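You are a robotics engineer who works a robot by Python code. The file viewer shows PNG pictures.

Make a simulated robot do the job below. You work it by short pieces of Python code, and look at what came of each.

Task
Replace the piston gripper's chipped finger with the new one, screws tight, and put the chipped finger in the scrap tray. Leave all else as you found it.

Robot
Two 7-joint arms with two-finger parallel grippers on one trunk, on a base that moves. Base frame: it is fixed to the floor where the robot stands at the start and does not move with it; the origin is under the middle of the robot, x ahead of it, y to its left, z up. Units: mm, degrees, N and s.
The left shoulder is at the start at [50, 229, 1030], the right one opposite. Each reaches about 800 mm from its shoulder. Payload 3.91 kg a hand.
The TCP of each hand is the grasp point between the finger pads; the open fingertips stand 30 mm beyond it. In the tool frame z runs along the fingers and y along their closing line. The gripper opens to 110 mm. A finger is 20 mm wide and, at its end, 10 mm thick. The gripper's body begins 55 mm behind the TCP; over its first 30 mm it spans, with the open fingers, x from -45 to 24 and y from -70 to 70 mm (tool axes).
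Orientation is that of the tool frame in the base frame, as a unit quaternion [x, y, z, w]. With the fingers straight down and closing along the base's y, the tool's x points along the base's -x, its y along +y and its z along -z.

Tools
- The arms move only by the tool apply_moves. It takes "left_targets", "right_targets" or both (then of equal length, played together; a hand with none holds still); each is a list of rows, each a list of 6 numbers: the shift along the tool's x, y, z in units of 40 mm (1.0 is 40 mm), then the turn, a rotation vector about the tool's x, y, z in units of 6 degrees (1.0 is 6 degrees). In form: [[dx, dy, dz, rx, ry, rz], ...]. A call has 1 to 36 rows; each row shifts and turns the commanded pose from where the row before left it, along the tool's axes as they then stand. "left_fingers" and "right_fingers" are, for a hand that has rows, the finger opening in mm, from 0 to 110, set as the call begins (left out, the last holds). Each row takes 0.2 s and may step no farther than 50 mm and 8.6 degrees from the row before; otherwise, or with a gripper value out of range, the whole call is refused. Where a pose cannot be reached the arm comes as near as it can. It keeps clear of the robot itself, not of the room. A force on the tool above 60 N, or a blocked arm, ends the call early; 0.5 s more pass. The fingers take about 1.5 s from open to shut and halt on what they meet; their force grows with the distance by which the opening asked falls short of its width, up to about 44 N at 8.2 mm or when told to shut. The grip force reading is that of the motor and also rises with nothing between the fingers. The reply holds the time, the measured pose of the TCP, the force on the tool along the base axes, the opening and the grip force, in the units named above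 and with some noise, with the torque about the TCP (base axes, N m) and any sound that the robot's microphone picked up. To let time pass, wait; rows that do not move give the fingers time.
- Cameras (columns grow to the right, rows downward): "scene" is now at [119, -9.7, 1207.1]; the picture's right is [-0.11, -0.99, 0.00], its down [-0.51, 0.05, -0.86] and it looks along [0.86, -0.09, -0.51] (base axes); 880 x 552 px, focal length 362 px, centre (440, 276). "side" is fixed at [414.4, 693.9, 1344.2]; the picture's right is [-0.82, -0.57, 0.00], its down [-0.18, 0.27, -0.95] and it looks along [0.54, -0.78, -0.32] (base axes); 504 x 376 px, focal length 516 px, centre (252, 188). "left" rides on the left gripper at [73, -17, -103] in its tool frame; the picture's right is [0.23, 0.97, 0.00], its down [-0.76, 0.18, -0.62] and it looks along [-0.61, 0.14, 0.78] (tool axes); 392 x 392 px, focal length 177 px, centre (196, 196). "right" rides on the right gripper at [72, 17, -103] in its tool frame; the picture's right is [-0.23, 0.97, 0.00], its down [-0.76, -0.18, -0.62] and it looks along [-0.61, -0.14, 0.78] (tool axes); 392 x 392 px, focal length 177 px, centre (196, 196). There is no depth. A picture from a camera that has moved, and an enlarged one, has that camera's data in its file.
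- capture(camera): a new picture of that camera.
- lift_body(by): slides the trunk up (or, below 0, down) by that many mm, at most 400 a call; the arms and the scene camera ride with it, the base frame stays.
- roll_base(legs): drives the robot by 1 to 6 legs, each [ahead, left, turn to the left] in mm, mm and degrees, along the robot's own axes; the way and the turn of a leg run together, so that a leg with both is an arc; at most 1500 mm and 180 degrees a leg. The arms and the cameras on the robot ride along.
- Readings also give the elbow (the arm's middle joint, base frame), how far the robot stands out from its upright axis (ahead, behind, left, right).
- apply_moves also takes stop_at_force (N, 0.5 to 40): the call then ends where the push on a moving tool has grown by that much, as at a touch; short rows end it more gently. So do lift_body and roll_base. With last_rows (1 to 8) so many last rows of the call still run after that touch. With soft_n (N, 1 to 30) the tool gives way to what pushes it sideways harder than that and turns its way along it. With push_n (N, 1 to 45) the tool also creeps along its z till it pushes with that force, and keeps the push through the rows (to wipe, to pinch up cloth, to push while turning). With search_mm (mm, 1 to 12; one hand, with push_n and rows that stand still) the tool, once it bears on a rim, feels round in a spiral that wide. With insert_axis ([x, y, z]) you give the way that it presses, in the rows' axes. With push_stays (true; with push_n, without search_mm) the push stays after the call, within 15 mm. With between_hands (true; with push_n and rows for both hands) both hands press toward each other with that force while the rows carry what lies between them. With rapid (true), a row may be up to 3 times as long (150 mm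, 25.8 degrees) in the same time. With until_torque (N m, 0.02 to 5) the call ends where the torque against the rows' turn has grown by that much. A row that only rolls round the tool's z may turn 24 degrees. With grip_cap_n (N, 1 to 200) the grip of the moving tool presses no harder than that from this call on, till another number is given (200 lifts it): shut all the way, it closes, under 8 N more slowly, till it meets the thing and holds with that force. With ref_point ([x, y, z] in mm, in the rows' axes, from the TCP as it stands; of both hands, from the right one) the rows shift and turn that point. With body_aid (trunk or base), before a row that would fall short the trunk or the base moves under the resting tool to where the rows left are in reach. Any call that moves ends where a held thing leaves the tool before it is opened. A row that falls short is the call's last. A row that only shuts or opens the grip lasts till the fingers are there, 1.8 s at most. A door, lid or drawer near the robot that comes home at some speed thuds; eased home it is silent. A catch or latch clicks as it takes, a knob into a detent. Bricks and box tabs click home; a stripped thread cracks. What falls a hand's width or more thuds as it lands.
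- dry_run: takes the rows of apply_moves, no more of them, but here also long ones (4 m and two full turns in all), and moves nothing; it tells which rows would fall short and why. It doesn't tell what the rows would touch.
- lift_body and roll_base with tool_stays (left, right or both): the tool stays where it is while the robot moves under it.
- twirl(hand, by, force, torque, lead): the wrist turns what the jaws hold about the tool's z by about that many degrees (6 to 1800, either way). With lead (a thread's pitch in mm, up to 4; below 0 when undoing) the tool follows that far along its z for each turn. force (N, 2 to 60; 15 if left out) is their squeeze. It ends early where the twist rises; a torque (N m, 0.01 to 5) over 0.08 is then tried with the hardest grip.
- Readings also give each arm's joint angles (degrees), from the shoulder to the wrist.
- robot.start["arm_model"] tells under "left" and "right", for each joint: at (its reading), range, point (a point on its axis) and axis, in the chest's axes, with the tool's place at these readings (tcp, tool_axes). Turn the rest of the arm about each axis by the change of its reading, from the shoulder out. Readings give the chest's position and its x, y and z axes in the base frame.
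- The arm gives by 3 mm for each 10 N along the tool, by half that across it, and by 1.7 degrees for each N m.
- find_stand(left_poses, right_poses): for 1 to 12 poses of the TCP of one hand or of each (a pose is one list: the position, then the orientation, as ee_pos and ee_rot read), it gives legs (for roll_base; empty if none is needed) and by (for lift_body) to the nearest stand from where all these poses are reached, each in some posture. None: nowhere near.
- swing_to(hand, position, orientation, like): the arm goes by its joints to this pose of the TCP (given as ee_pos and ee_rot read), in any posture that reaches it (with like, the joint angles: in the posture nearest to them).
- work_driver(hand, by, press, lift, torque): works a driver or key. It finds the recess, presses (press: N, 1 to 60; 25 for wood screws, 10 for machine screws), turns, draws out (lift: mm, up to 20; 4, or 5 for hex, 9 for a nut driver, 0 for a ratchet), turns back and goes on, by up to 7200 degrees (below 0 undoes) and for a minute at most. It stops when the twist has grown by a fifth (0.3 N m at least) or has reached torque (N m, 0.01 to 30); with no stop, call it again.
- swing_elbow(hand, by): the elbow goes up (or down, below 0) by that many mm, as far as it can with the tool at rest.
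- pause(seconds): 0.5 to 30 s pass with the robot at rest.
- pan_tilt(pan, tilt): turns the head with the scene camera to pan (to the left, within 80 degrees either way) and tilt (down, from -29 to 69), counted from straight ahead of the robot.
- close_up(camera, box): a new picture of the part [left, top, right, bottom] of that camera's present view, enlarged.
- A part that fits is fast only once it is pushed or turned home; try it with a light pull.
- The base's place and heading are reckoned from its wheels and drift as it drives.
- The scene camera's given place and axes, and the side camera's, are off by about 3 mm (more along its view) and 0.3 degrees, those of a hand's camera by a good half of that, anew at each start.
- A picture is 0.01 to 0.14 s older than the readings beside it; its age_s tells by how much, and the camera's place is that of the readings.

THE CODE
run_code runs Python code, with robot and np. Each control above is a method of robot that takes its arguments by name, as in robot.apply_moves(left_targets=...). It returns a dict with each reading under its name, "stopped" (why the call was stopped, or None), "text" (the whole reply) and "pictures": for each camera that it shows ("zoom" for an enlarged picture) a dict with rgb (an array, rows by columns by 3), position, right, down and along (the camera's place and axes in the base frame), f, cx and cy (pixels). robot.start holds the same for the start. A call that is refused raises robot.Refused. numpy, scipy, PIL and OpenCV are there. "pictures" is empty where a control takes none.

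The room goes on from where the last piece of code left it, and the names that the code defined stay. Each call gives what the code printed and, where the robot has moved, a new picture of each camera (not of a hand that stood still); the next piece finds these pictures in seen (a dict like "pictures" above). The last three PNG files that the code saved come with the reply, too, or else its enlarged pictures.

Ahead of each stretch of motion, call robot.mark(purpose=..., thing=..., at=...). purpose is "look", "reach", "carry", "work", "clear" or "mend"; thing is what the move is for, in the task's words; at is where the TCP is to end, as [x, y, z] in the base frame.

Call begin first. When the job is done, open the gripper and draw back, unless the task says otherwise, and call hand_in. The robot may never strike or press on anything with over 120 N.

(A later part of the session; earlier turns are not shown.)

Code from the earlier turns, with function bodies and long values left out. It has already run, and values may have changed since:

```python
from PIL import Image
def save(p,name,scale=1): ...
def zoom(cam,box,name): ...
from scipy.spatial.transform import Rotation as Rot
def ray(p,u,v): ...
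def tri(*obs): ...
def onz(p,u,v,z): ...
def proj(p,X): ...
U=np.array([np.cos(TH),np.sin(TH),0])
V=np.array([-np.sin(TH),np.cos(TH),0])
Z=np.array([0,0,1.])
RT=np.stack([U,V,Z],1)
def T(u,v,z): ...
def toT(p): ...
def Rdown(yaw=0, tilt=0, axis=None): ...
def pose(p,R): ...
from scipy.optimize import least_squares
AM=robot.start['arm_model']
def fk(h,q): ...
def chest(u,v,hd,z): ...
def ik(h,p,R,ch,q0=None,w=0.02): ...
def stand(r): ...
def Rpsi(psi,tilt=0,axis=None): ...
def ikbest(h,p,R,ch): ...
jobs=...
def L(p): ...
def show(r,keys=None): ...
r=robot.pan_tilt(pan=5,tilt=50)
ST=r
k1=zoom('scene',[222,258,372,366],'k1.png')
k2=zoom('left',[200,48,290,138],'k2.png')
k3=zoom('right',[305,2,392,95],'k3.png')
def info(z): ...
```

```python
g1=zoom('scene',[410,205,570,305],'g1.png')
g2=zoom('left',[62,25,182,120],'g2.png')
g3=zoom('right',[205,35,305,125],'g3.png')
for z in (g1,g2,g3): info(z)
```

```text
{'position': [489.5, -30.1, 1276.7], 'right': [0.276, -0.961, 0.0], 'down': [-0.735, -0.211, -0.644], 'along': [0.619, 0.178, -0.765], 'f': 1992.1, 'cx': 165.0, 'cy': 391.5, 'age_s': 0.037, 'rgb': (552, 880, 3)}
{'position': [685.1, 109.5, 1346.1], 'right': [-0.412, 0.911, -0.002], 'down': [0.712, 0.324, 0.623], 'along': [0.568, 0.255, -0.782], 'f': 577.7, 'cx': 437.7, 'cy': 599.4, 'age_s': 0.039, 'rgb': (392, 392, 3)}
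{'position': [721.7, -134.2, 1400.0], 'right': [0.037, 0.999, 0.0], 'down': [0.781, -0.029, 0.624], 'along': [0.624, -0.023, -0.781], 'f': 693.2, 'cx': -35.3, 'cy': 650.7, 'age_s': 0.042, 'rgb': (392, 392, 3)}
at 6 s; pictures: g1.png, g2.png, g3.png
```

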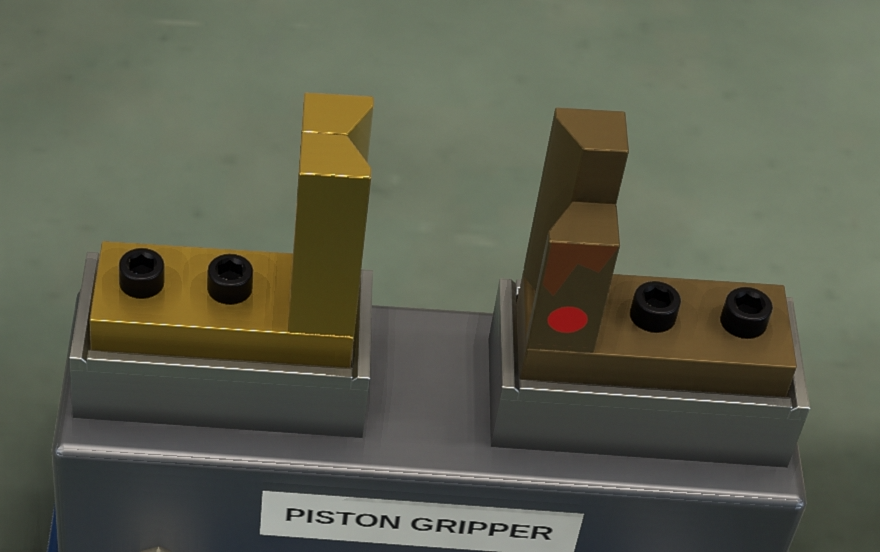

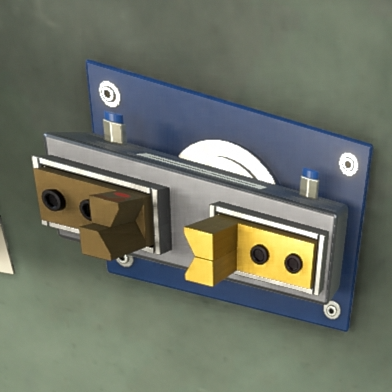

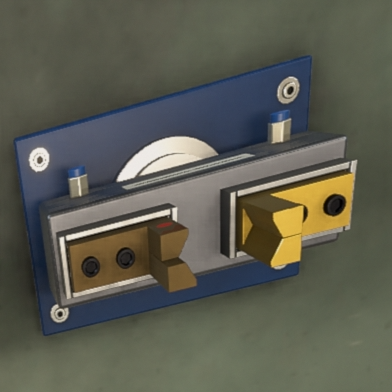

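```python
def tt(n,*o):
    x,e=tri(*o);print(n,toT(x).round(1),e);return x
P={}
P['h1']=tt('hole1',(k1,536,433),(k2,142,86),(k3,198.5,77))
P['h2']=tt('hole2',(k1,421.5,423.5),(k2,196.5,102),(k3,262.5,58.5))
P['h3']=tt('hole3',(k1,307.5,414),(k2,250,118.5),(k3,328.5,40))
P['h4']=tt('hole4',(k1,195,405),(k2,303,134.5))
tt('rbolt R',(k1,628,330),(k2,94,157),(k3,148,173.5))
tt('rbolt L',(k1,210.5,298),(k2,290.5,214),(k3,385,109))
P['ktip']=tt('key tip',(k1,295,169.5),(k2,246,286.5),(k3,346,209))
P['kmid']=tt('key 5',(k1,457,175.5),(k2,170.5,267.5),(k3,252.5,233))
P['kshort']=tt('key short end',(k1,648,103),(k2,78,306),(k3,150.5,323.5))
tt('key bend',(k1,613,186),(k2,97,252),(k3,165,260))
tt('rib1 front top',(k1,293,249),(k2,249,236),(k3,338,157))
tt('rib2 front top',(k1,506,265),(k2,150,208),(k3,217,190))
tt('rib3 front top',(k1,589,272),(k2,111,197),(k3,171,202))
tt('plate back R',(k1,757,80),(k2,27,326),(k3,87,372))
tt('plate back L',(k1,311,50),(k2,236,378),(k3,331,312))
print()
P['sO']=tt('R outer',(g1,747,301),(g2,52,200),(g3,91,267))
P['sI']=tt('R inner',(g1,657,295),(g3,125.5,259))
tt('L inner',(g1,230,267),(g2,259,255))
tt('L outer',(g1,141.5,261),(g2,293.5,263.5),(g3,336,205))
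tt('L top front in',(g1,370,178),(g2,185,230),(g3,273,212))
tt('L top front out',(g1,300,174),(g2,216,237),(g3,305,204))
tt('L top back out',(g1,305,94),(g2,214,287),(g3,300,262))
tt('L top back in',(g1,372,97),(g2,185,279),(g3,271,269))
tt('R foot front out',(g1,796,366),(g2,34,168),(g3,66,241))
tt('R foot back out',(g1,783,286),(g2,41,222),(g3,73,292))
tt('L foot front out',(g1,90,321),(g2,318,239),(g3,355,173))
```

```text
hole1 [697.6  60.2 860.7] [1.63, 1.69, 2.89]
hole2 [697.5  89.9 861. ] [1.51, 1.81, 2.93]
hole3 [697.7 120.  861. ] [1.51, 1.88, 3.04]
hole4 [696.3 149.  861.1] [0.79, 0.79]
rbolt R [733.   47.1 855.8] [1.44, 1.72, 2.91]
rbolt L [733.5 163.7 854.9] [1.38, 1.8, 2.88]
key tip [773.4 153.5 862.6] [1.83, 1.9, 3.47]
key 5 [773.4 105.7 864.5] [1.44, 1.56, 2.66]
key short end [806.6  61.  862.1] [2.03, 1.89, 3.58]
key bend [776.   62.5 861.5] [1.62, 1.54, 2.8]
rib1 front top [748.9 144.9 858.4] [0.97, 1.85, 2.7]
rib2 front top [748.8  84.8 858.5] [1.14, 1.97, 2.9]
rib3 front top [748.8  61.8 857.9] [1.12, 1.92, 2.75]
plate back R [828.3  35.9 849.5] [1.95, 2.12, 3.66]
plate back L [828.6 176.1 848.5] [1.65, 2.2, 3.27]

R outer [ 767.6 -219.   970.7] [0.76, 1.67, 2.34]
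R inner [ 770.1 -200.2  968.1] [1.32, 1.32]
L inner [ 766.4 -110.6  970.9] [0.46, 0.46]
L outer [767.9 -91.1 970.6] [1.15, 1.8, 2.45]
L top front in [ 756.9 -136.9 1009.8] [1.37, 0.68, 1.94]
L top front out [ 756.7 -122.6 1009.8] [1.99, 0.97, 2.35]
L top back out [ 780.6 -123.2 1009.5] [1.62, 1.74, 3.09]
L top back in [ 780.2 -137.1 1010.2] [1.36, 1.94, 3.14]
R foot front out [ 754.9 -229.4  964.6] [0.05, 0.48, 0.52]
R foot back out [ 780.1 -229.8  963.5] [1.08, 1.15, 1.74]
L foot front out [755.2 -80.5 964.3] [1.87, 3.45, 3.79]
at 6 s; pictures: none, as the robot has not moved
```

```python
from scipy.spatial.transform import Slerp
def cur(h,r=None):
    r=r or ST
    return np.array(r[h+'_ee_pos'],float),Rot.from_quat(r[h+'_ee_rot']).as_matrix()
def path(p0,R0,wps,vmax=40,wmax=7.5,n=None,smooth=True):
    # poses along waypoints, corners rounded, eased in and out
    ps=[p0]+[np.array(w[0],float) for w in wps];Rs=[R0]+[w[1] for w in wps]
    d=[max(np.linalg.norm(ps[i+1]-ps[i])/vmax,np.degrees(Rot.from_matrix(Rs[i].T@Rs[i+1]).magnitude())/wmax,1e-3) for i in range(len(wps))]
    s=np.r_[0,np.cumsum(d)];tot=s[-1]
    N=n or max(1,int(np.ceil(tot+(1.5 if tot>1.5 else 0))))
    w=np.ones(N)
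    if N>=4: w[0]=w[-1]=0.4;w[1]=w[-2]=0.85
    t=np.r_[0,np.cumsum(w)]/w.sum()*tot;t[-1]=tot
    sl=Slerp(s,Rot.from_matrix(np.array(Rs)))
    Pp=np.stack([np.interp(t,s,np.array(ps)[:,k]) for k in range(3)],1)
    if smooth and len(wps)>1 and N>3:
        Q=Pp.copy();Q[1:-1]=0.25*Pp[:-2]+0.5*Pp[1:-1]+0.25*Pp[2:];Pp=Q
    return Pp,sl(np.clip(t,0,tot)).as_matrix()
def torows(Pp,Rr):
    return [[float(x) for x in np.r_[Rr[i].T@(Pp[i+1]-Pp[i])/40,np.degrees(Rot.from_matrix(Rr[i].T@Rr[i+1]).as_rotvec())/6]] for i in range(len(Pp)-1)]
def rep(r,hands=('left','right')):
    for h in hands:
        p,R=cur(h,r)
        print(h,'T',toT(p).round(2),'z',(RT.T@R[:,2]).round(3),'psi %.1f'%(np.degrees(np.arctan2(R[:,0]@V,R[:,0]@U))%360),'F',(RT.T@np.array(r[h+'_force'])).round(1),'M',r[h+'_ft_torque'],'gap',r[h+'_finger_gap'],'gf',r[h+'_grasp_force'])
        print('   q',r[h+'_joint angles'],'elbow',toT(r[h+'_elbow']).round(0))
    print('stopped:',r['stopped'],'| clock',r['clock'],'| chest',toT(r['chest position']).round(1))
    known=('clock','left_','right_','trunk travel','robot x','stands out','chest','head pan')
    for l in r['text'].split('\n'):
        if l and not l.startswith(known): print('  >',l)
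def plan(left=None,right=None,vmax=40,wmax=7.5,n=None,hold=0,smooth=True):
    W={h:w for h,w in (('left',left),('right',right)) if w is not None}
    N=n or max(len(path(*cur(h),w,vmax,wmax)[0])-1 for h,w in W.items())
    return {h+'_targets':torows(*path(*cur(h),w,vmax,wmax,N,smooth))+[[0]*6]*hold for h,w in W.items()}
def go(left=None,right=None,vmax=40,wmax=7.5,n=None,hold=0,smooth=True,dry=False,**kw):
    global ST
    a=plan(left,right,vmax,wmax,n,hold,smooth)
    if dry:
        r=robot.dry_run(**a);print(len(list(a.values())[0]),'rows:',r['text']);return r
    r=robot.apply_moves(**a,**kw);ST=r
    rep(r,[h for h in ('left','right') if h+'_targets' in a]);return r
KEYG=T(773.5,124,884)
go(left=[(KEYG+Z*110,Rpsi(270)),(KEYG+Z*45,Rpsi(270))],dry=True)
```

```text
16 rows: every row is in reach
at 6 s; pictures: scene, side
```

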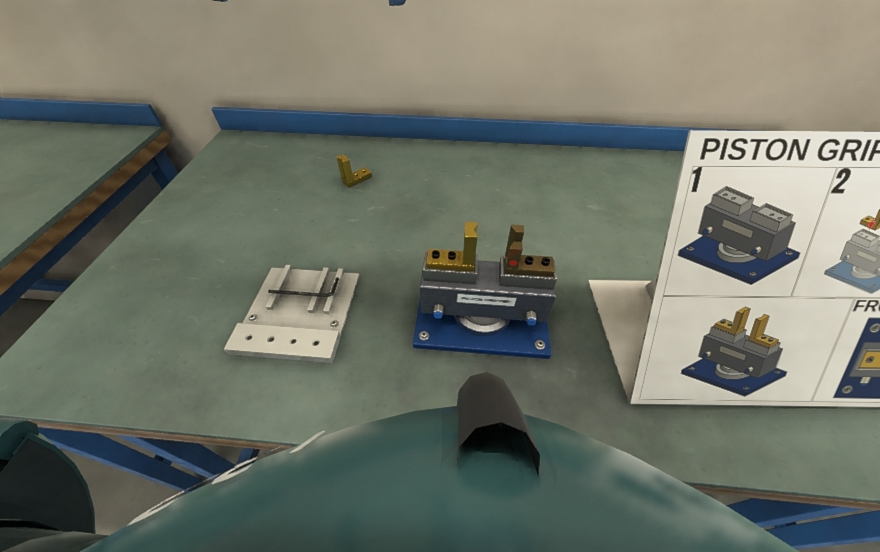

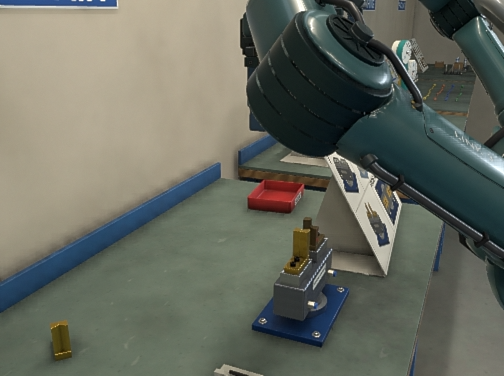

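```python
robot.mark(purpose='reach',thing='hex key',at=L(KEYG))
r=go(left=[(KEYG+Z*110,Rpsi(270)),(KEYG+Z*35,Rpsi(270))],left_fingers=24)
k4=zoom('scene',[222,200,372,366],'k4.png')
k5=zoom('left',[100,30,300,230],'k5.png')
info(k4);info(k5)
```

```text
left T [771.06 124.16 919.9 ] z [-0.  0. -1.] psi 270.0 F [0.3 0.5 0.2] M [0.0, 0.01, 0.0] gap 23.3 gf 0.1
   q [110.8, 57.7, -118.5, 116.5, -84.7, 75.8, -34.7] elbow [ 592.  354. 1185.]
stopped: None | clock 9.2 | chest [ 368.1 -130.2 1127.9]
  > left joints allow a turn about the tool's z of: [130.0, -210.0]
{'position': [489.4, -30.1, 1275.2], 'right': [0.276, -0.961, 0.0], 'down': [-0.735, -0.211, -0.644], 'along': [0.619, 0.178, -0.765], 'f': 1204.4, 'cx': 915.5, 'cy': 252.7, 'age_s': 0.037, 'rgb': (552, 880, 3)}
{'position': [765.2, 200.5, 1022.1], 'right': [-0.913, -0.407, 0.001], 'down': [-0.318, 0.713, 0.624], 'along': [-0.255, 0.57, -0.781], 'f': 346.6, 'cx': 188.2, 'cy': 325.4, 'age_s': 0.038, 'rgb': (392, 392, 3)}
at 9 s; pictures: scene, left, side, k4.png, k5.png
```

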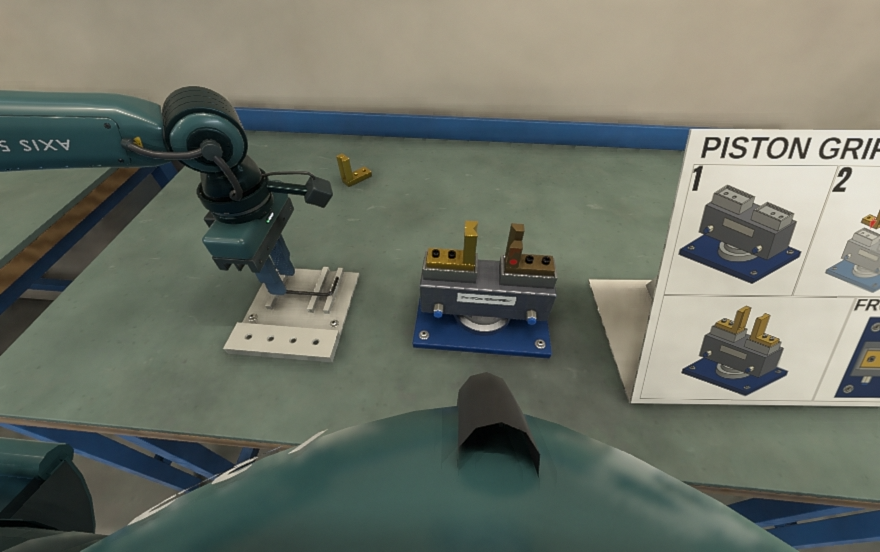

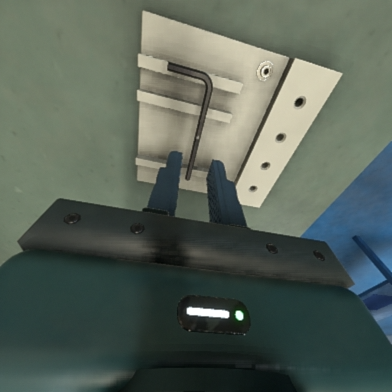

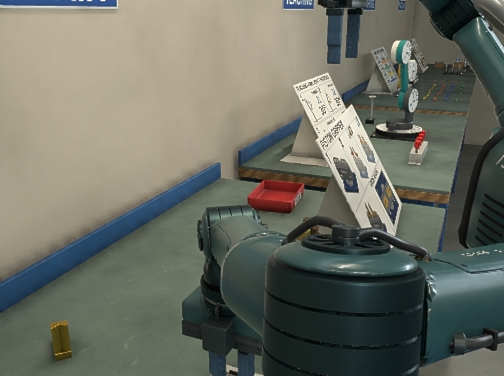

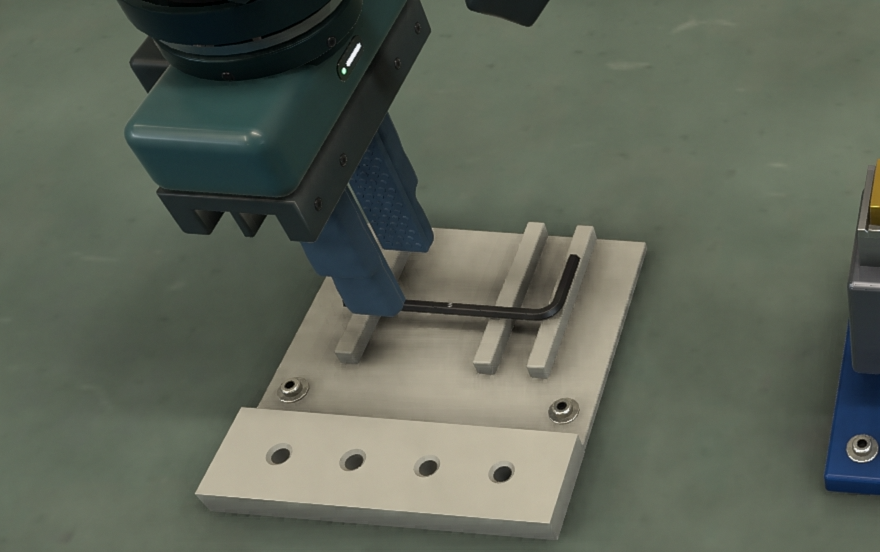

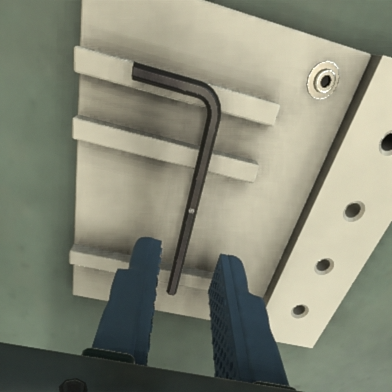

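```python
k6=zoom('left',[150,50,290,190],'k6.png')
k7=zoom('left',[225,50,345,200],'k7.png')
k8=zoom('left',[150,130,240,220],'k8.png')
for n,z in (('k6',k6),('k7',k7),('k8',k8)): save(z,n+'.png',2)
STk=ST
```

```text
at 9 s; pictures: k6.png, k7.png, k8.png
```

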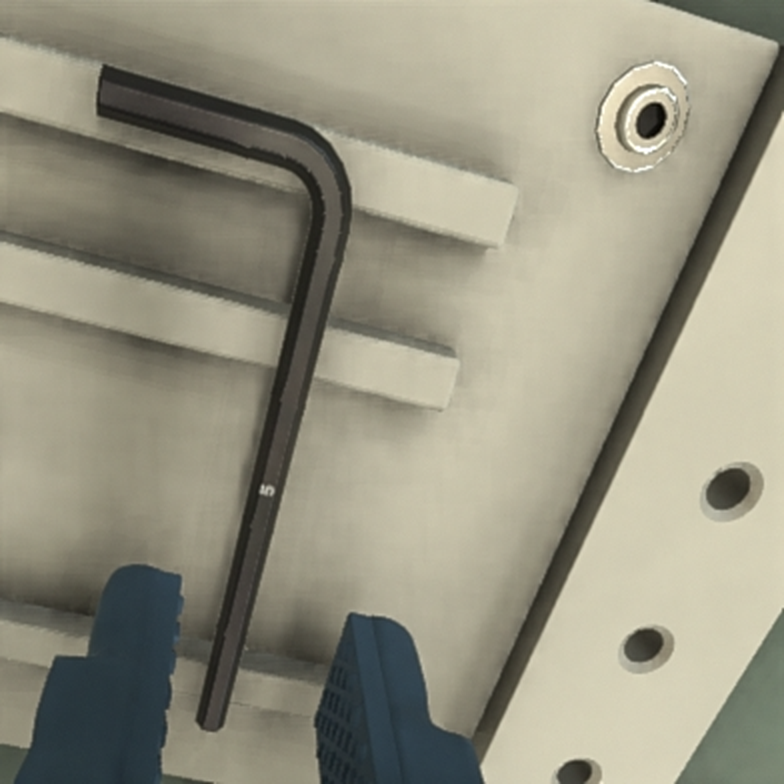

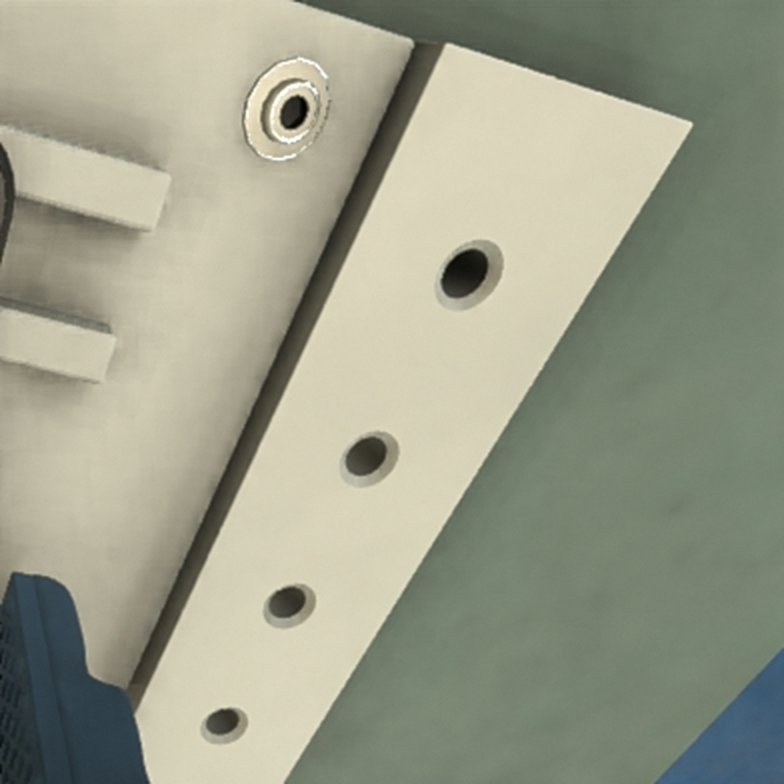

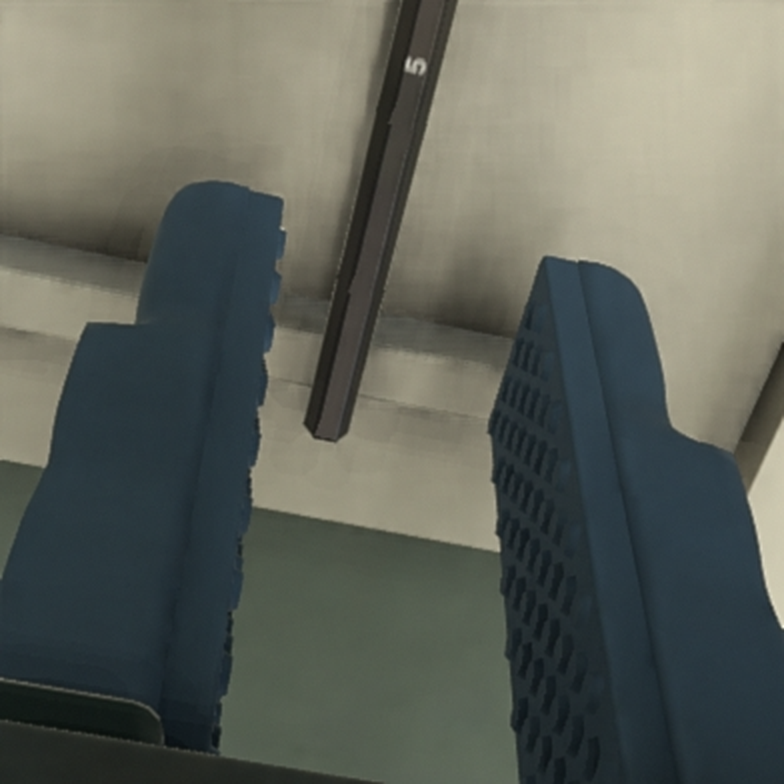

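```python
OBS=[]
def ob(cam,shot,p,sc=1,**pts):
    for n,(u,v) in pts.items(): OBS.append((cam,shot,p,n,u/sc,v/sc))
ob('scene','s1',k1,h1=(536,433),h2=(421.5,423.5),h3=(307.5,414),h4=(195,405),bR=(628,330),bL=(210.5,298),ktip=(295,169.5),k5=(457,175.5),ksh=(648,103),rib2=(506,265),rib3=(589,272),rib1=(293,249),pBR=(757,80),pBL=(311,50),blkFR=(612,512),blkBR=(652,373.5))
ob('left','l1',k2,h1=(142,86),h2=(196.5,102),h3=(250,118.5),h4=(303,134.5),bR=(94,157),bL=(290.5,214),ktip=(246,286.5),k5=(170.5,267.5),ksh=(78,306),rib1=(249,236),rib2=(150,208),rib3=(111,197),pBR=(27,326),pBL=(236,378))
ob('right','r1',k3,h1=(198.5,77),h2=(262.5,58.5),h3=(328.5,40),bR=(148,173.5),bL=(385,109),ktip=(346,209),k5=(252.5,233),ksh=(150.5,323.5),rib1=(338,157),rib2=(217,190),rib3=(171,202),pBR=(87,372),pBL=(331,312))
ob('left','l2',k7,2,h1=(469,274.5),h2=(369.5,459),h3=(290,605.5),h4=(224.5,725),bR=(293.5,111.5),blkFR=(692,124),blkBR=(447,43))
ob('left','l2',k6,2,k5=(266.5,490.5),ksh=(100,91),rib3=(509,217),rib2=(451,383))
ob('left','l2',k8,2,ktip=(326,430))
ob('scene','s1',g1,sO=(747,301),sI=(657,295),lI=(230,267),lO=(141.5,261),t1=(370,178),t2=(300,174),t3=(305,94),t4=(372,97))
ob('left','l1',g2,sO=(52,200),lI=(259,255),lO=(293.5,263.5),t1=(185,230),t2=(216,237),t3=(214,287),t4=(185,279))
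ob('right','r1',g3,sO=(91,267),sI=(125.5,259),lO=(336,205),t1=(273,212),t2=(305,204),t3=(300,262),t4=(271,269))
CAL={c:np.zeros(6) for c in ('scene','left','right','side')}
def corr(p,c):
    Rm=np.stack([p['right'],p['down'],p['along']],1).astype(float)
    u_,_,vt=np.linalg.svd(Rm);Rm=u_@vt
    pos=np.array(p['position'])+Rm@c[:3];Rm=Rm@Rot.from_rotvec(np.radians(c[3:])).as_matrix()
    q=dict(p);q.update(position=pos,right=Rm[:,0],down=Rm[:,1],along=Rm[:,2]);return q
FIX=[]   # (point name, known position, sigma)
def BA(verbose=True):
    global PT,SH
    names=sorted({o[3] for o in OBS});cams=['scene','left','right','side'];shots=sorted({o[1] for o in OBS})
    fx={n:(np.array(p),s) for n,p,s in FIX}
    X0=[]
    for n in names:
        oo=[(o[2],o[4],o[5]) for o in OBS if o[3]==n]
        X0.append(fx[n][0] if n in fx else tri(*oo)[0])
    sig={'scene':np.array([3,3,4,.3,.3,.3]),'side':np.array([3,3,4,.3,.3,.3]),'left':np.array([1.7,1.7,2.2,.17,.17,.17]),'right':np.array([1.7,1.7,2.2,.17,.17,.17])}
    ss=np.array([.25,.25,.25,.04,.04,.04])
    nc=len(cams)*6;ns=len(shots)*6
    def f(x,det=False):
        C=dict(zip(cams,x[:nc].reshape(-1,6)));S=dict(zip(shots,x[nc:nc+ns].reshape(-1,6)));X=dict(zip(names,x[nc+ns:].reshape(-1,3)))
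        out=[];cache={}
        for cam,shot,p,n,u,v in OBS:
            k=id(p)
            if k not in cache: cache[k]=corr(p,C[cam]+S[shot])
            out.append((proj(cache[k],X[n])-[u,v])/0.8)
        if det: return out
        return np.r_[np.ravel(out),np.ravel([C[c]/sig[c] for c in cams]),np.ravel([S[s]/ss for s in shots]),np.ravel([(X[n]-fx[n][0])/fx[n][1] for n in fx if n in X])]
    s=least_squares(f,np.r_[np.zeros(nc+ns),np.ravel(X0)],loss='soft_l1',f_scale=2)
    for c,v in zip(cams,s.x[:nc].reshape(-1,6)): CAL[c]=v
    SH=dict(zip(shots,s.x[nc:nc+ns].reshape(-1,6)))
    PT=dict(zip(names,s.x[nc+ns:].reshape(-1,3)))
    cov=np.linalg.pinv(s.jac.T@s.jac);sd=np.sqrt(np.diag(cov))
    if verbose:
        for c in cams: print(c,CAL[c].round(2))
        for i,n in enumerate(names): print(n,toT(PT[n]).round(1),sd[nc+ns+3*i:nc+ns+3*i+3].round(1),end=' | ')
        e=f(s.x,True);print('\nrms px',np.sqrt(np.mean(np.square(e)))*0.8,[(o[1],o[3],(x*.8).round(1)) for o,x in zip(OBS,e) if np.abs(x).max()>2.5])
BA()
```

```text
scene [-4.24  0.62 -3.05  0.37  0.17 -0.09]
left [ 1.3   1.06 -0.87 -0.2   0.07 -0.  ]
right [ 0.9  -1.23  1.28  0.23  0.07 -0.01]
side [-0. -0. -0. -0.  0. -0.]
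bL [733.3 165.6 856.8] [0.7 0.8 1.9] | bR [732.8  48.9 857.7] [0.7 0.6 1.8] | blkBR [717.4  37.1 862.3] [0.7 0.6 1.7] | blkFR [677.6  36.9 861.6] [0.7 0.6 1.7] | h1 [697.5  62.1 862.1] [0.7 0.6 1.7] | h2 [697.5  92.1 862.1] [0.7 0.6 1.7] | h3 [697.6 122.2 862.2] [0.7 0.7 1.7] | h4 [697.7 152.2 862. ] [0.7 0.7 1.8] | k5 [773.1 107.4 866.9] [0.7 0.7 1.8] | ksh [806.   62.3 864.7] [0.7 0.7 1.9] | ktip [773.  155.1 864.5] [0.7 0.8 1.8] | lI [ 767.4 -108.   973.3] [0.7 0.6 1.9] | lO [767.7 -89.1 973. ] [0.7 0.6 1.8] | pBL [827.8 177.  851.8] [0.8 1.  2. ] | pBR [827.5  37.2 852.7] [0.8 0.8 2. ] | rib1 [748.8 147.  860.3] [0.7 0.9 1.9] | rib2 [748.5  86.7 860.7] [0.7 0.6 1.8] | rib3 [748.4  63.6 860.6] [0.7 0.6 1.8] | sI [ 767.8 -198.2  972.8] [0.9 0.7 2. ] | sO [ 767.2 -216.8  973.3] [0.8 0.7 2. ] | t1 [ 756.6 -134.8 1011.7] [0.7 0.6 1.8] | t2 [ 756.4 -121.  1011.8] [0.7 0.6 1.8] | t3 [ 780.3 -121.3 1011.5] [0.7 0.6 1.8] | t4 [ 779.9 -134.9 1012.1] [0.7 0.6 1.8] | 
rms px 0.6157744707652283 []
at 9 s; pictures: none, as the robot has not moved
```

```python
KEYG=T(773.1,125,887)
robot.mark(purpose='reach',thing='hex key',at=L(KEYG))
r=go(left=[(KEYG,Rpsi(270))],vmax=12,left_fingers=16)
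r=robot.apply_moves(left_targets=[[0]*6],left_fingers=0,grip_cap_n=20);ST=r;rep(r,['left'])
STkey=r
k9=zoom('left',[150,20,290,200],'k9.png');save(k9,'k9.png',2)
```

```text
left T [774.46 126.45 887.3 ] z [-0.  0. -1.] psi 270.0 F [-0.5 -0.  -0.1] M [-0.01, 0.02, -0.03] gap 15.5 gf 0.1
   q [107.3, 56.4, -120.9, 115.0, -88.0, 71.4, -34.5] elbow [ 601.  348. 1173.]
stopped: None | clock 10.7 | chest [ 369.  -130.6 1128.2]
  > left joints allow a turn about the tool's z of: [130.0, -200.0]
left T [774.38 126.57 887.4 ] z [ 0.   -0.01 -1.  ] psi 270.0 F [ 0.2 -0.  -0.8] M [0.01, -0.01, 0.05] gap 4.4 gf 26.6
   q [107.3, 56.9, -120.9, 115.4, -88.4, 71.0, -34.4] elbow [ 595.  348. 1173.]
stopped: None | clock 11.6 | chest [ 369.1 -130.6 1128.2]
  > left joints allow a turn about the tool's z of: [130.0, -200.0]
at 12 s; pictures: scene, left, side, k9.png
```

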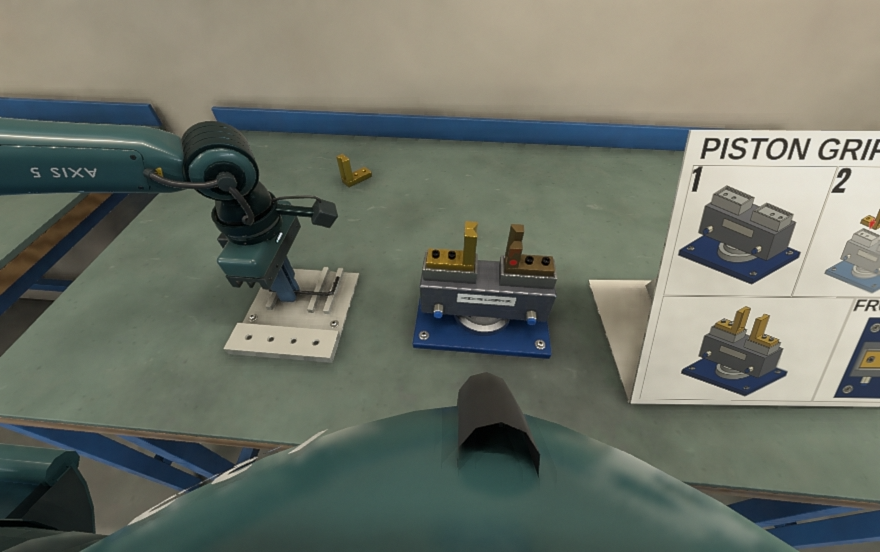

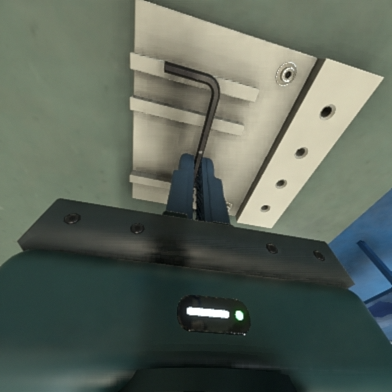

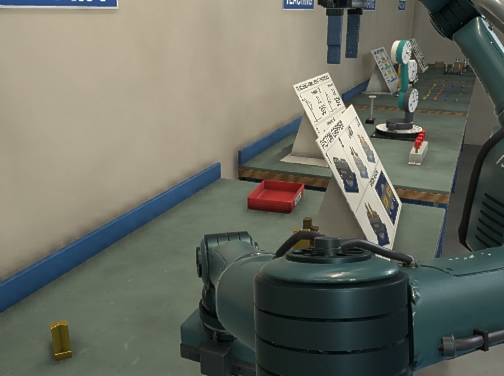

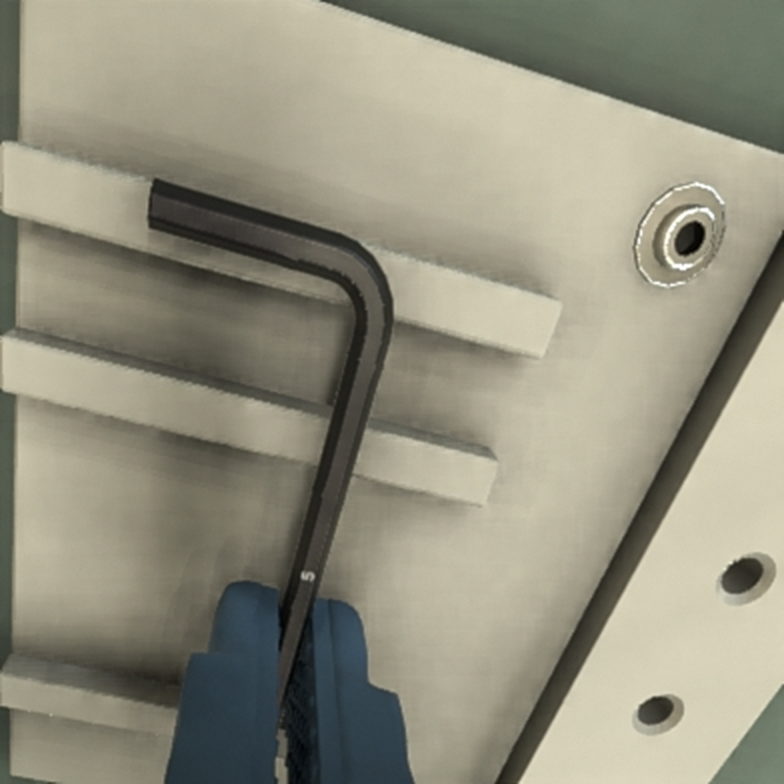

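```python
RLh=Rpsi(270,-45,U);RRh=Rpsi(180,45,U)
K=T(790,-65,1085)
PLh=K-RLh@np.array([64.3,0,23])
pl,Rl=cur('left');pr,Rr=cur('right')
WL=[(pl+Z*60,Rl),(PLh,RLh)];WR=[(K-RRh[:,2]*50,RRh)]
print(toT(PLh))
go(left=WL,right=WR,vmax=30,dry=True)
ch=chest(369,-130,0,1128)
for h,p,R in (('left',PLh,RLh),('right',K,RRh)):
    q,e,pts=ik(h,p,R,ch,ST[h+'_joint angles']);print(q.round(0),e,[x.round(0) for x in pts])
```

```text
[ 790.     -3.27 1055.8 ]
11 rows: every row is in reach
[105.  59. -97. 111. -50.  59. -46.] 0.007497768354315029 [array([ 419.,   99., 1128.]), array([ 590.,  355., 1172.]), array([ 790.,  131., 1190.])]
[ 110.   27.  -97.  102.  -57.   46. -113.] 0.015328960415337566 [array([ 419., -359., 1128.]), array([ 688., -482., 1221.]), array([ 790., -199., 1219.])]
at 12 s; pictures: scene, side
```

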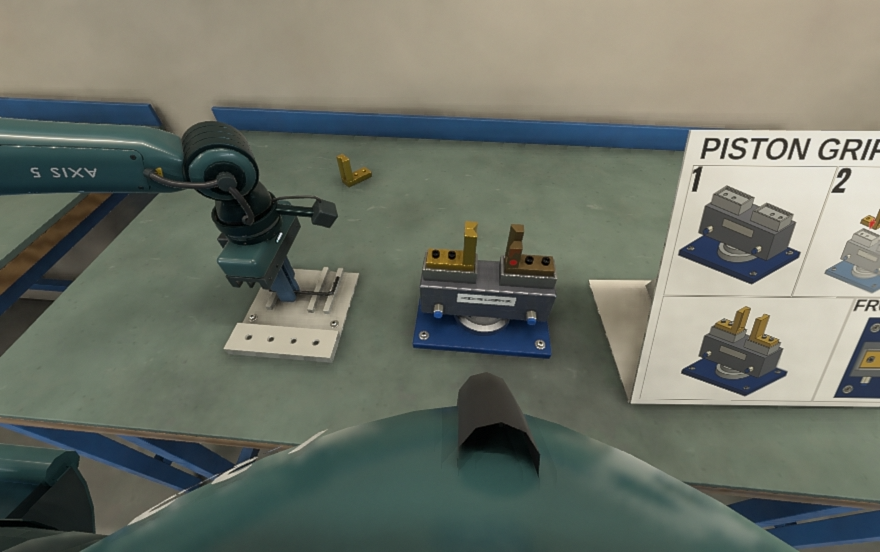

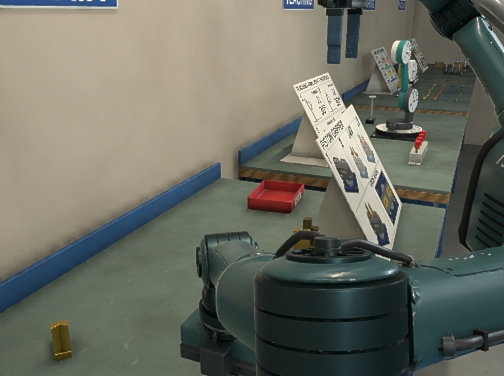

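```python
robot.mark(purpose='carry',thing='hex key',at=L(PLh))
r=go(left=WL,right=WR,vmax=25,wmax=6,right_fingers=24)
h1=zoom('left',[150,20,290,200],'h1.png');save(h1,'h1.png',2)
h2=zoom('right',[130,60,270,200],'h2.png');save(h2,'h2.png',2)
h3=zoom('scene',[330,110,490,250],'h3.png')
```

```text
left T [ 789.76   -6.   1056.6 ] z [-0.   -0.7  -0.71] psi 270.1 F [-0.3 -0.1 -0.1] M [0.04, -0.01, -0.02] gap 4.6 gf 22.6
   q [107.4, 58.3, -99.8, 111.1, -48.8, 57.5, -46.7] elbow [ 590.  353. 1179.]
right T [ 787.16 -100.14 1118.9 ] z [-0.    0.71 -0.71] psi 180.1 F [0.1 0.1 0. ] M [0.01, -0.01, 0.03] gap 23.8 gf 0.1
   q [114.8, 32.8, -97.6, 103.6, -49.5, 49.6, -117.2] elbow [ 667. -511. 1240.]
stopped: None | clock 14.6 | chest [ 368.7 -131.  1129. ]
  > left joints allow a turn about the tool's z of: [130.0, -250.0]
  > right joints allow a turn about the tool's z of: [340.0, -60.0]
at 15 s; pictures: scene, right, left, side, h1.png, h2.png, h3.png
```

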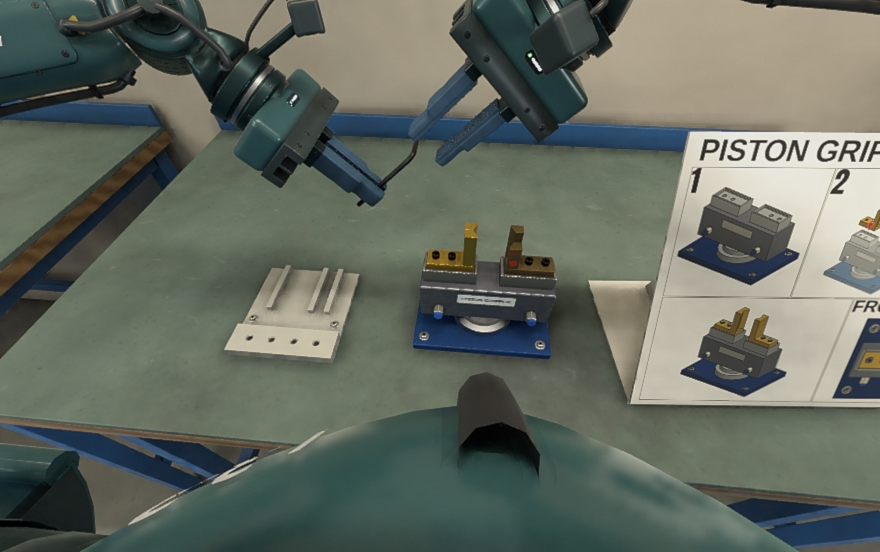

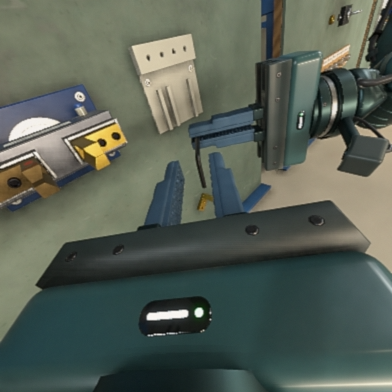

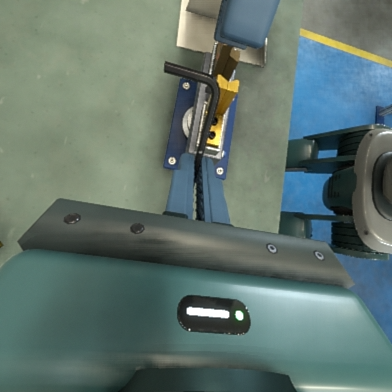

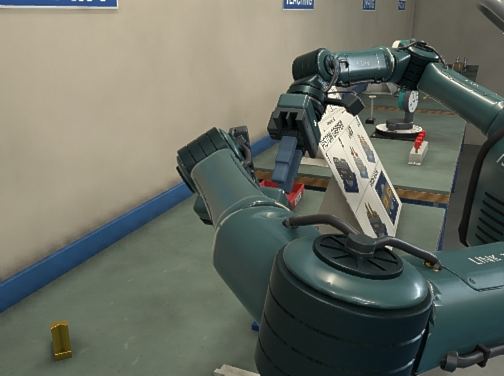

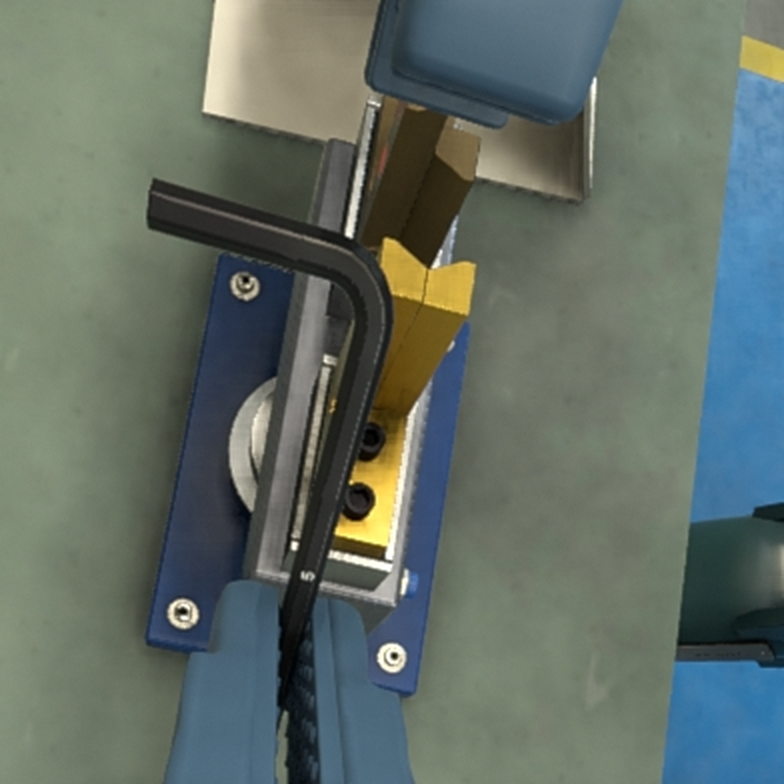

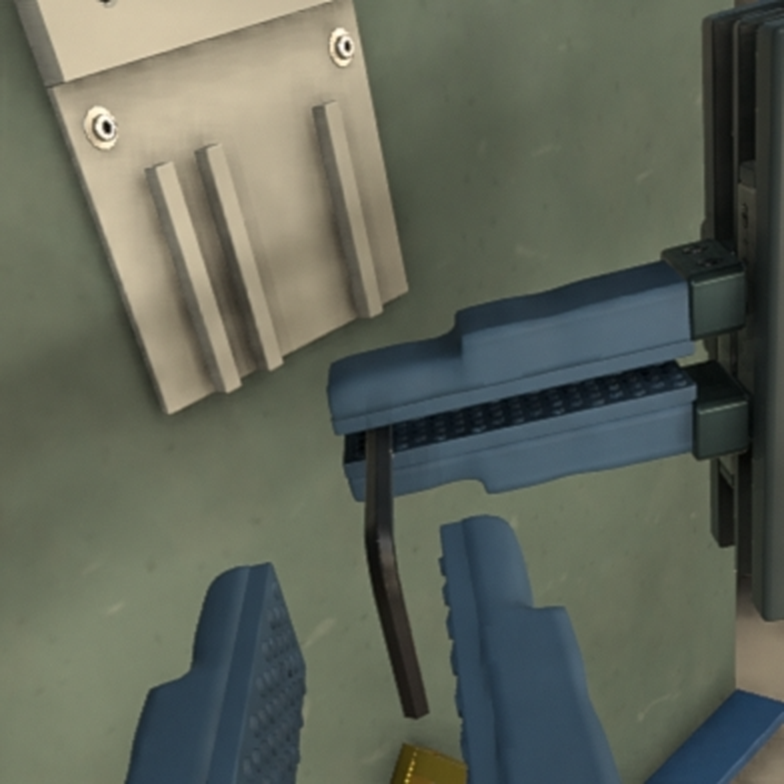

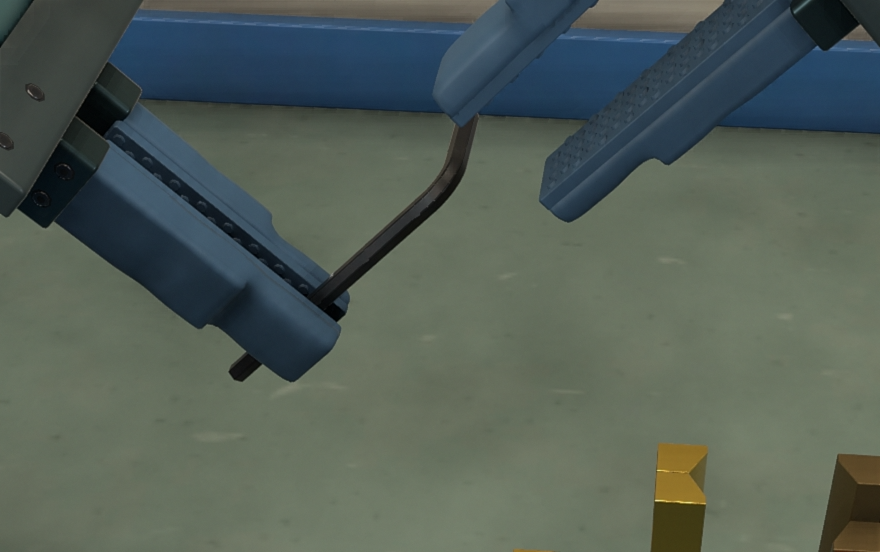

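```python
h4=zoom('right',[0,80,135,215],'h4.png');save(h4,'h4.png',2)
h5=zoom('right',[120,25,220,125],'h5.png');save(h5,'h5.png',2)
ob('left','l3',k9,2,bR=(690,237),h2=(746,578),h3=(658,713),rib3=(551,329),rib2=(490,482))
ob('left','l4',h1,2,lI=(370,441),lO=(358,499),t4=(385,238),t1=(475,263),t2=(468,315))
ob('right','r2',h2,2,bR=(104,126),bL=(344,46),rib3=(162,166),rib2=(208,147),rib1=(325,104),pBR=(169,414),pBL=(408,290))
```

```text
at 15 s; pictures: h4.png, h5.png
```

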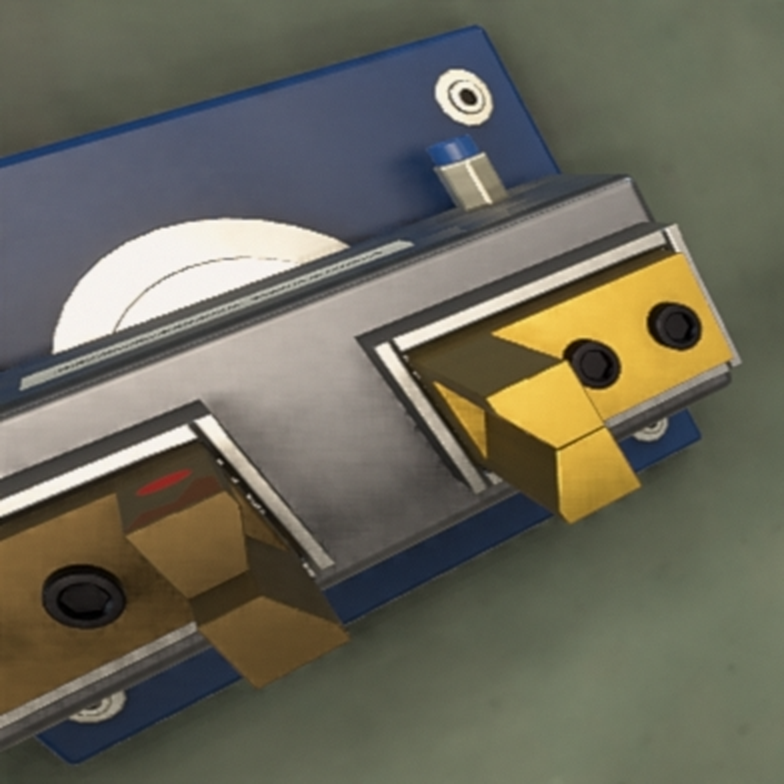

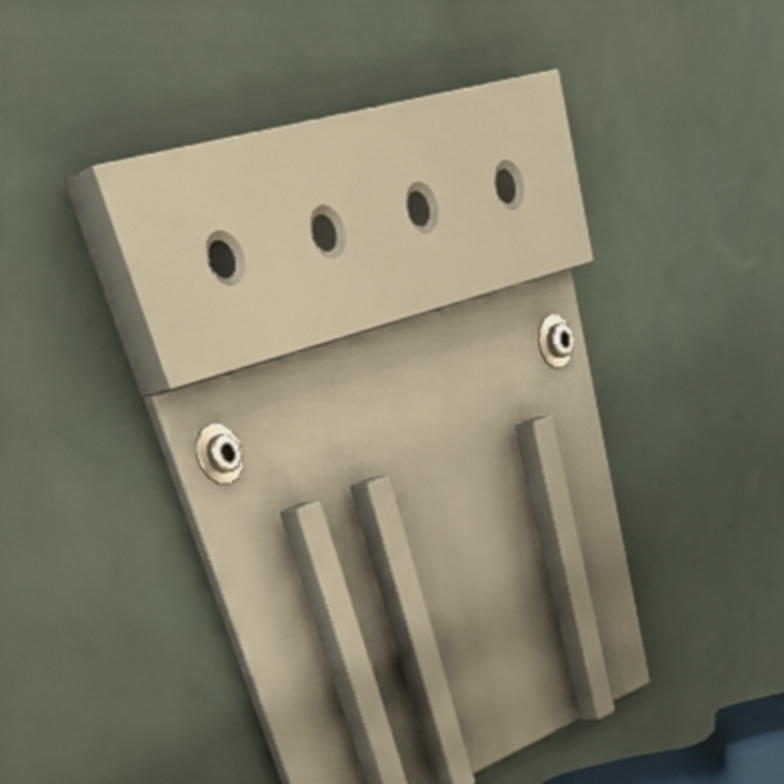

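```python
ob('right','r2',h4,2,sI=(85,598),lI=(595,364),lO=(676,327),t1=(486,403),t2=(567,359),t3=(640,486),t4=(570,523))
ob('right','r2',h5,2,h1=(225.5,257.5),h2=(328.5,231),h3=(422.5,207),h4=(509.5,185),blkFR=(94,166),blkBR=(170,388))
ob('left','l4',h1,2,kshA=(151,205)); ob('right','r2',h2,2,kshA=(416,714))
BA()
def cc(p,cam,shot=None): return corr(p,CAL[cam]+(SH[shot] if shot in SH else 0))
def intool(h,X,r=None):
    p,R=cur(h,r);return R.T@(np.array(X)-p)
import cv2
def overlay(p,pts,name,sc=1,lines=()):
    im=cv2.resize(np.ascontiguousarray(p['rgb']).astype(np.uint8),None,fx=sc,fy=sc,interpolation=cv2.INTER_CUBIC)
    for X in pts:
        u,v=proj(p,X)*sc-0.5;cv2.drawMarker(im,(int(round(u)),int(round(v))),(255,0,0),cv2.MARKER_CROSS,9,1)
    for a,b in lines:
        a=proj(p,a)*sc-.5;b=proj(p,b)*sc-.5;cv2.line(im,tuple(int(round(x*16)) for x in a),tuple(int(round(x*16)) for x in b),(0,255,255),1,cv2.LINE_AA,4)
    Image.fromarray(im).save(name);return im
print('ksh in left',intool('left',PT['kshA']),'at pick',intool('left',PT['ksh'],STkey),'tip',intool('left',PT['ktip'],STkey),'5',intool('left',PT['k5'],STkey))
pl,Rl=cur('left')
kz=intool('left',PT['ktip'],STkey)[2]
kk=[pl+Rl@np.array(a) for a in ([-28.4,0,kz],[64.4,0,kz],[64.4,-33,kz])]
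print('in right',[intool('right',x).round(1) for x in kk])
for n,p,c,s,sc in (('o1.png',h1,'left','l4',2),('o2.png',h2,'right','r2',2),('o3.png',h3,'scene',None,1)):
    overlay(cc(p,c,s),kk,n,sc,[(kk[0],kk[1]),(kk[1],kk[2])])
```

```text
scene [-3.93 -0.71 -2.92  0.27  0.07 -0.18]
left [ 0.55  0.82 -0.77 -0.25  0.26 -0.05]
right [ 1.62 -0.13 -0.9   0.08  0.06 -0.22]
side [-0.  0. -0.  0. -0.  0.]
bL [732.7 165.8 857.5] [0.6 0.8 1.1] | bR [732.6  49.3 858.2] [0.6 0.6 1. ] | blkBR [717.3  37.5 862.7] [0.6 0.6 0.9] | blkFR [677.6  37.3 862.3] [0.5 0.6 0.9] | h1 [697.3  62.4 862.7] [0.5 0.6 0.9] | h2 [697.3  92.4 862.8] [0.5 0.6 0.9] | h3 [697.3 122.5 862.8] [0.5 0.6 0.9] | h4 [697.3 152.5 862.6] [0.5 0.7 1. ] | k5 [772.8 107.9 867.4] [0.6 0.7 1. ] | ksh [805.8  62.9 865.1] [0.6 0.6 1.1] | kshA [ 823.   -64.2 1085.2] [0.7 0.6 0.7] | ktip [772.5 155.6 865. ] [0.5 0.7 1. ] | lI [ 767.8 -107.4  973.4] [0.6 0.5 0.9] | lO [768.  -88.6 973.2] [0.6 0.5 0.9] | pBL [827.2 177.6 852.4] [0.7 1.  1.3] | pBR [827.5  38.  852.8] [0.7 0.7 1.3] | rib1 [748.2 147.3 860.9] [0.6 0.8 1.1] | rib2 [748.2  87.2 861.2] [0.5 0.6 1. ] | rib3 [748.1  64.1 861.2] [0.6 0.6 1. ] | sI [ 768.1 -197.5  973.4] [0.7 0.6 1. ] | sO [ 767.9 -216.2  973.6] [0.7 0.6 1.1] | t1 [ 756.8 -134.4 1012.6] [0.6 0.5 0.8] | t2 [ 756.2 -120.5 1012.9] [0.6 0.5 0.8] | t3 [ 780.2 -120.6 1012.3] [0.6 0.5 0.8] | t4 [ 779.9 -134.2 1013. ] [0.6 0.5 0.8] | 
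rms px 0.703306819739723 [('l1', 't2', array([-2. , -2.2])), ('r1', 't4', array([ 0.3, -2.1])), ('l4', 'lI', array([ 0.4, -2.2]))]
ksh in left [ 61.59 -33.22  20.57] at pick [ 63.52 -31.36  22.71] tip [-29.14   1.98  22.28] 5 [18.54  1.66 20.12]
in right [array([ -3. ,   0.6, 139.1]), array([-2.8, -0.1, 46.3]), array([-35.8,  -0.1,  46.3])]
at 15 s; pictures: o1.png, o2.png, o3.png
```

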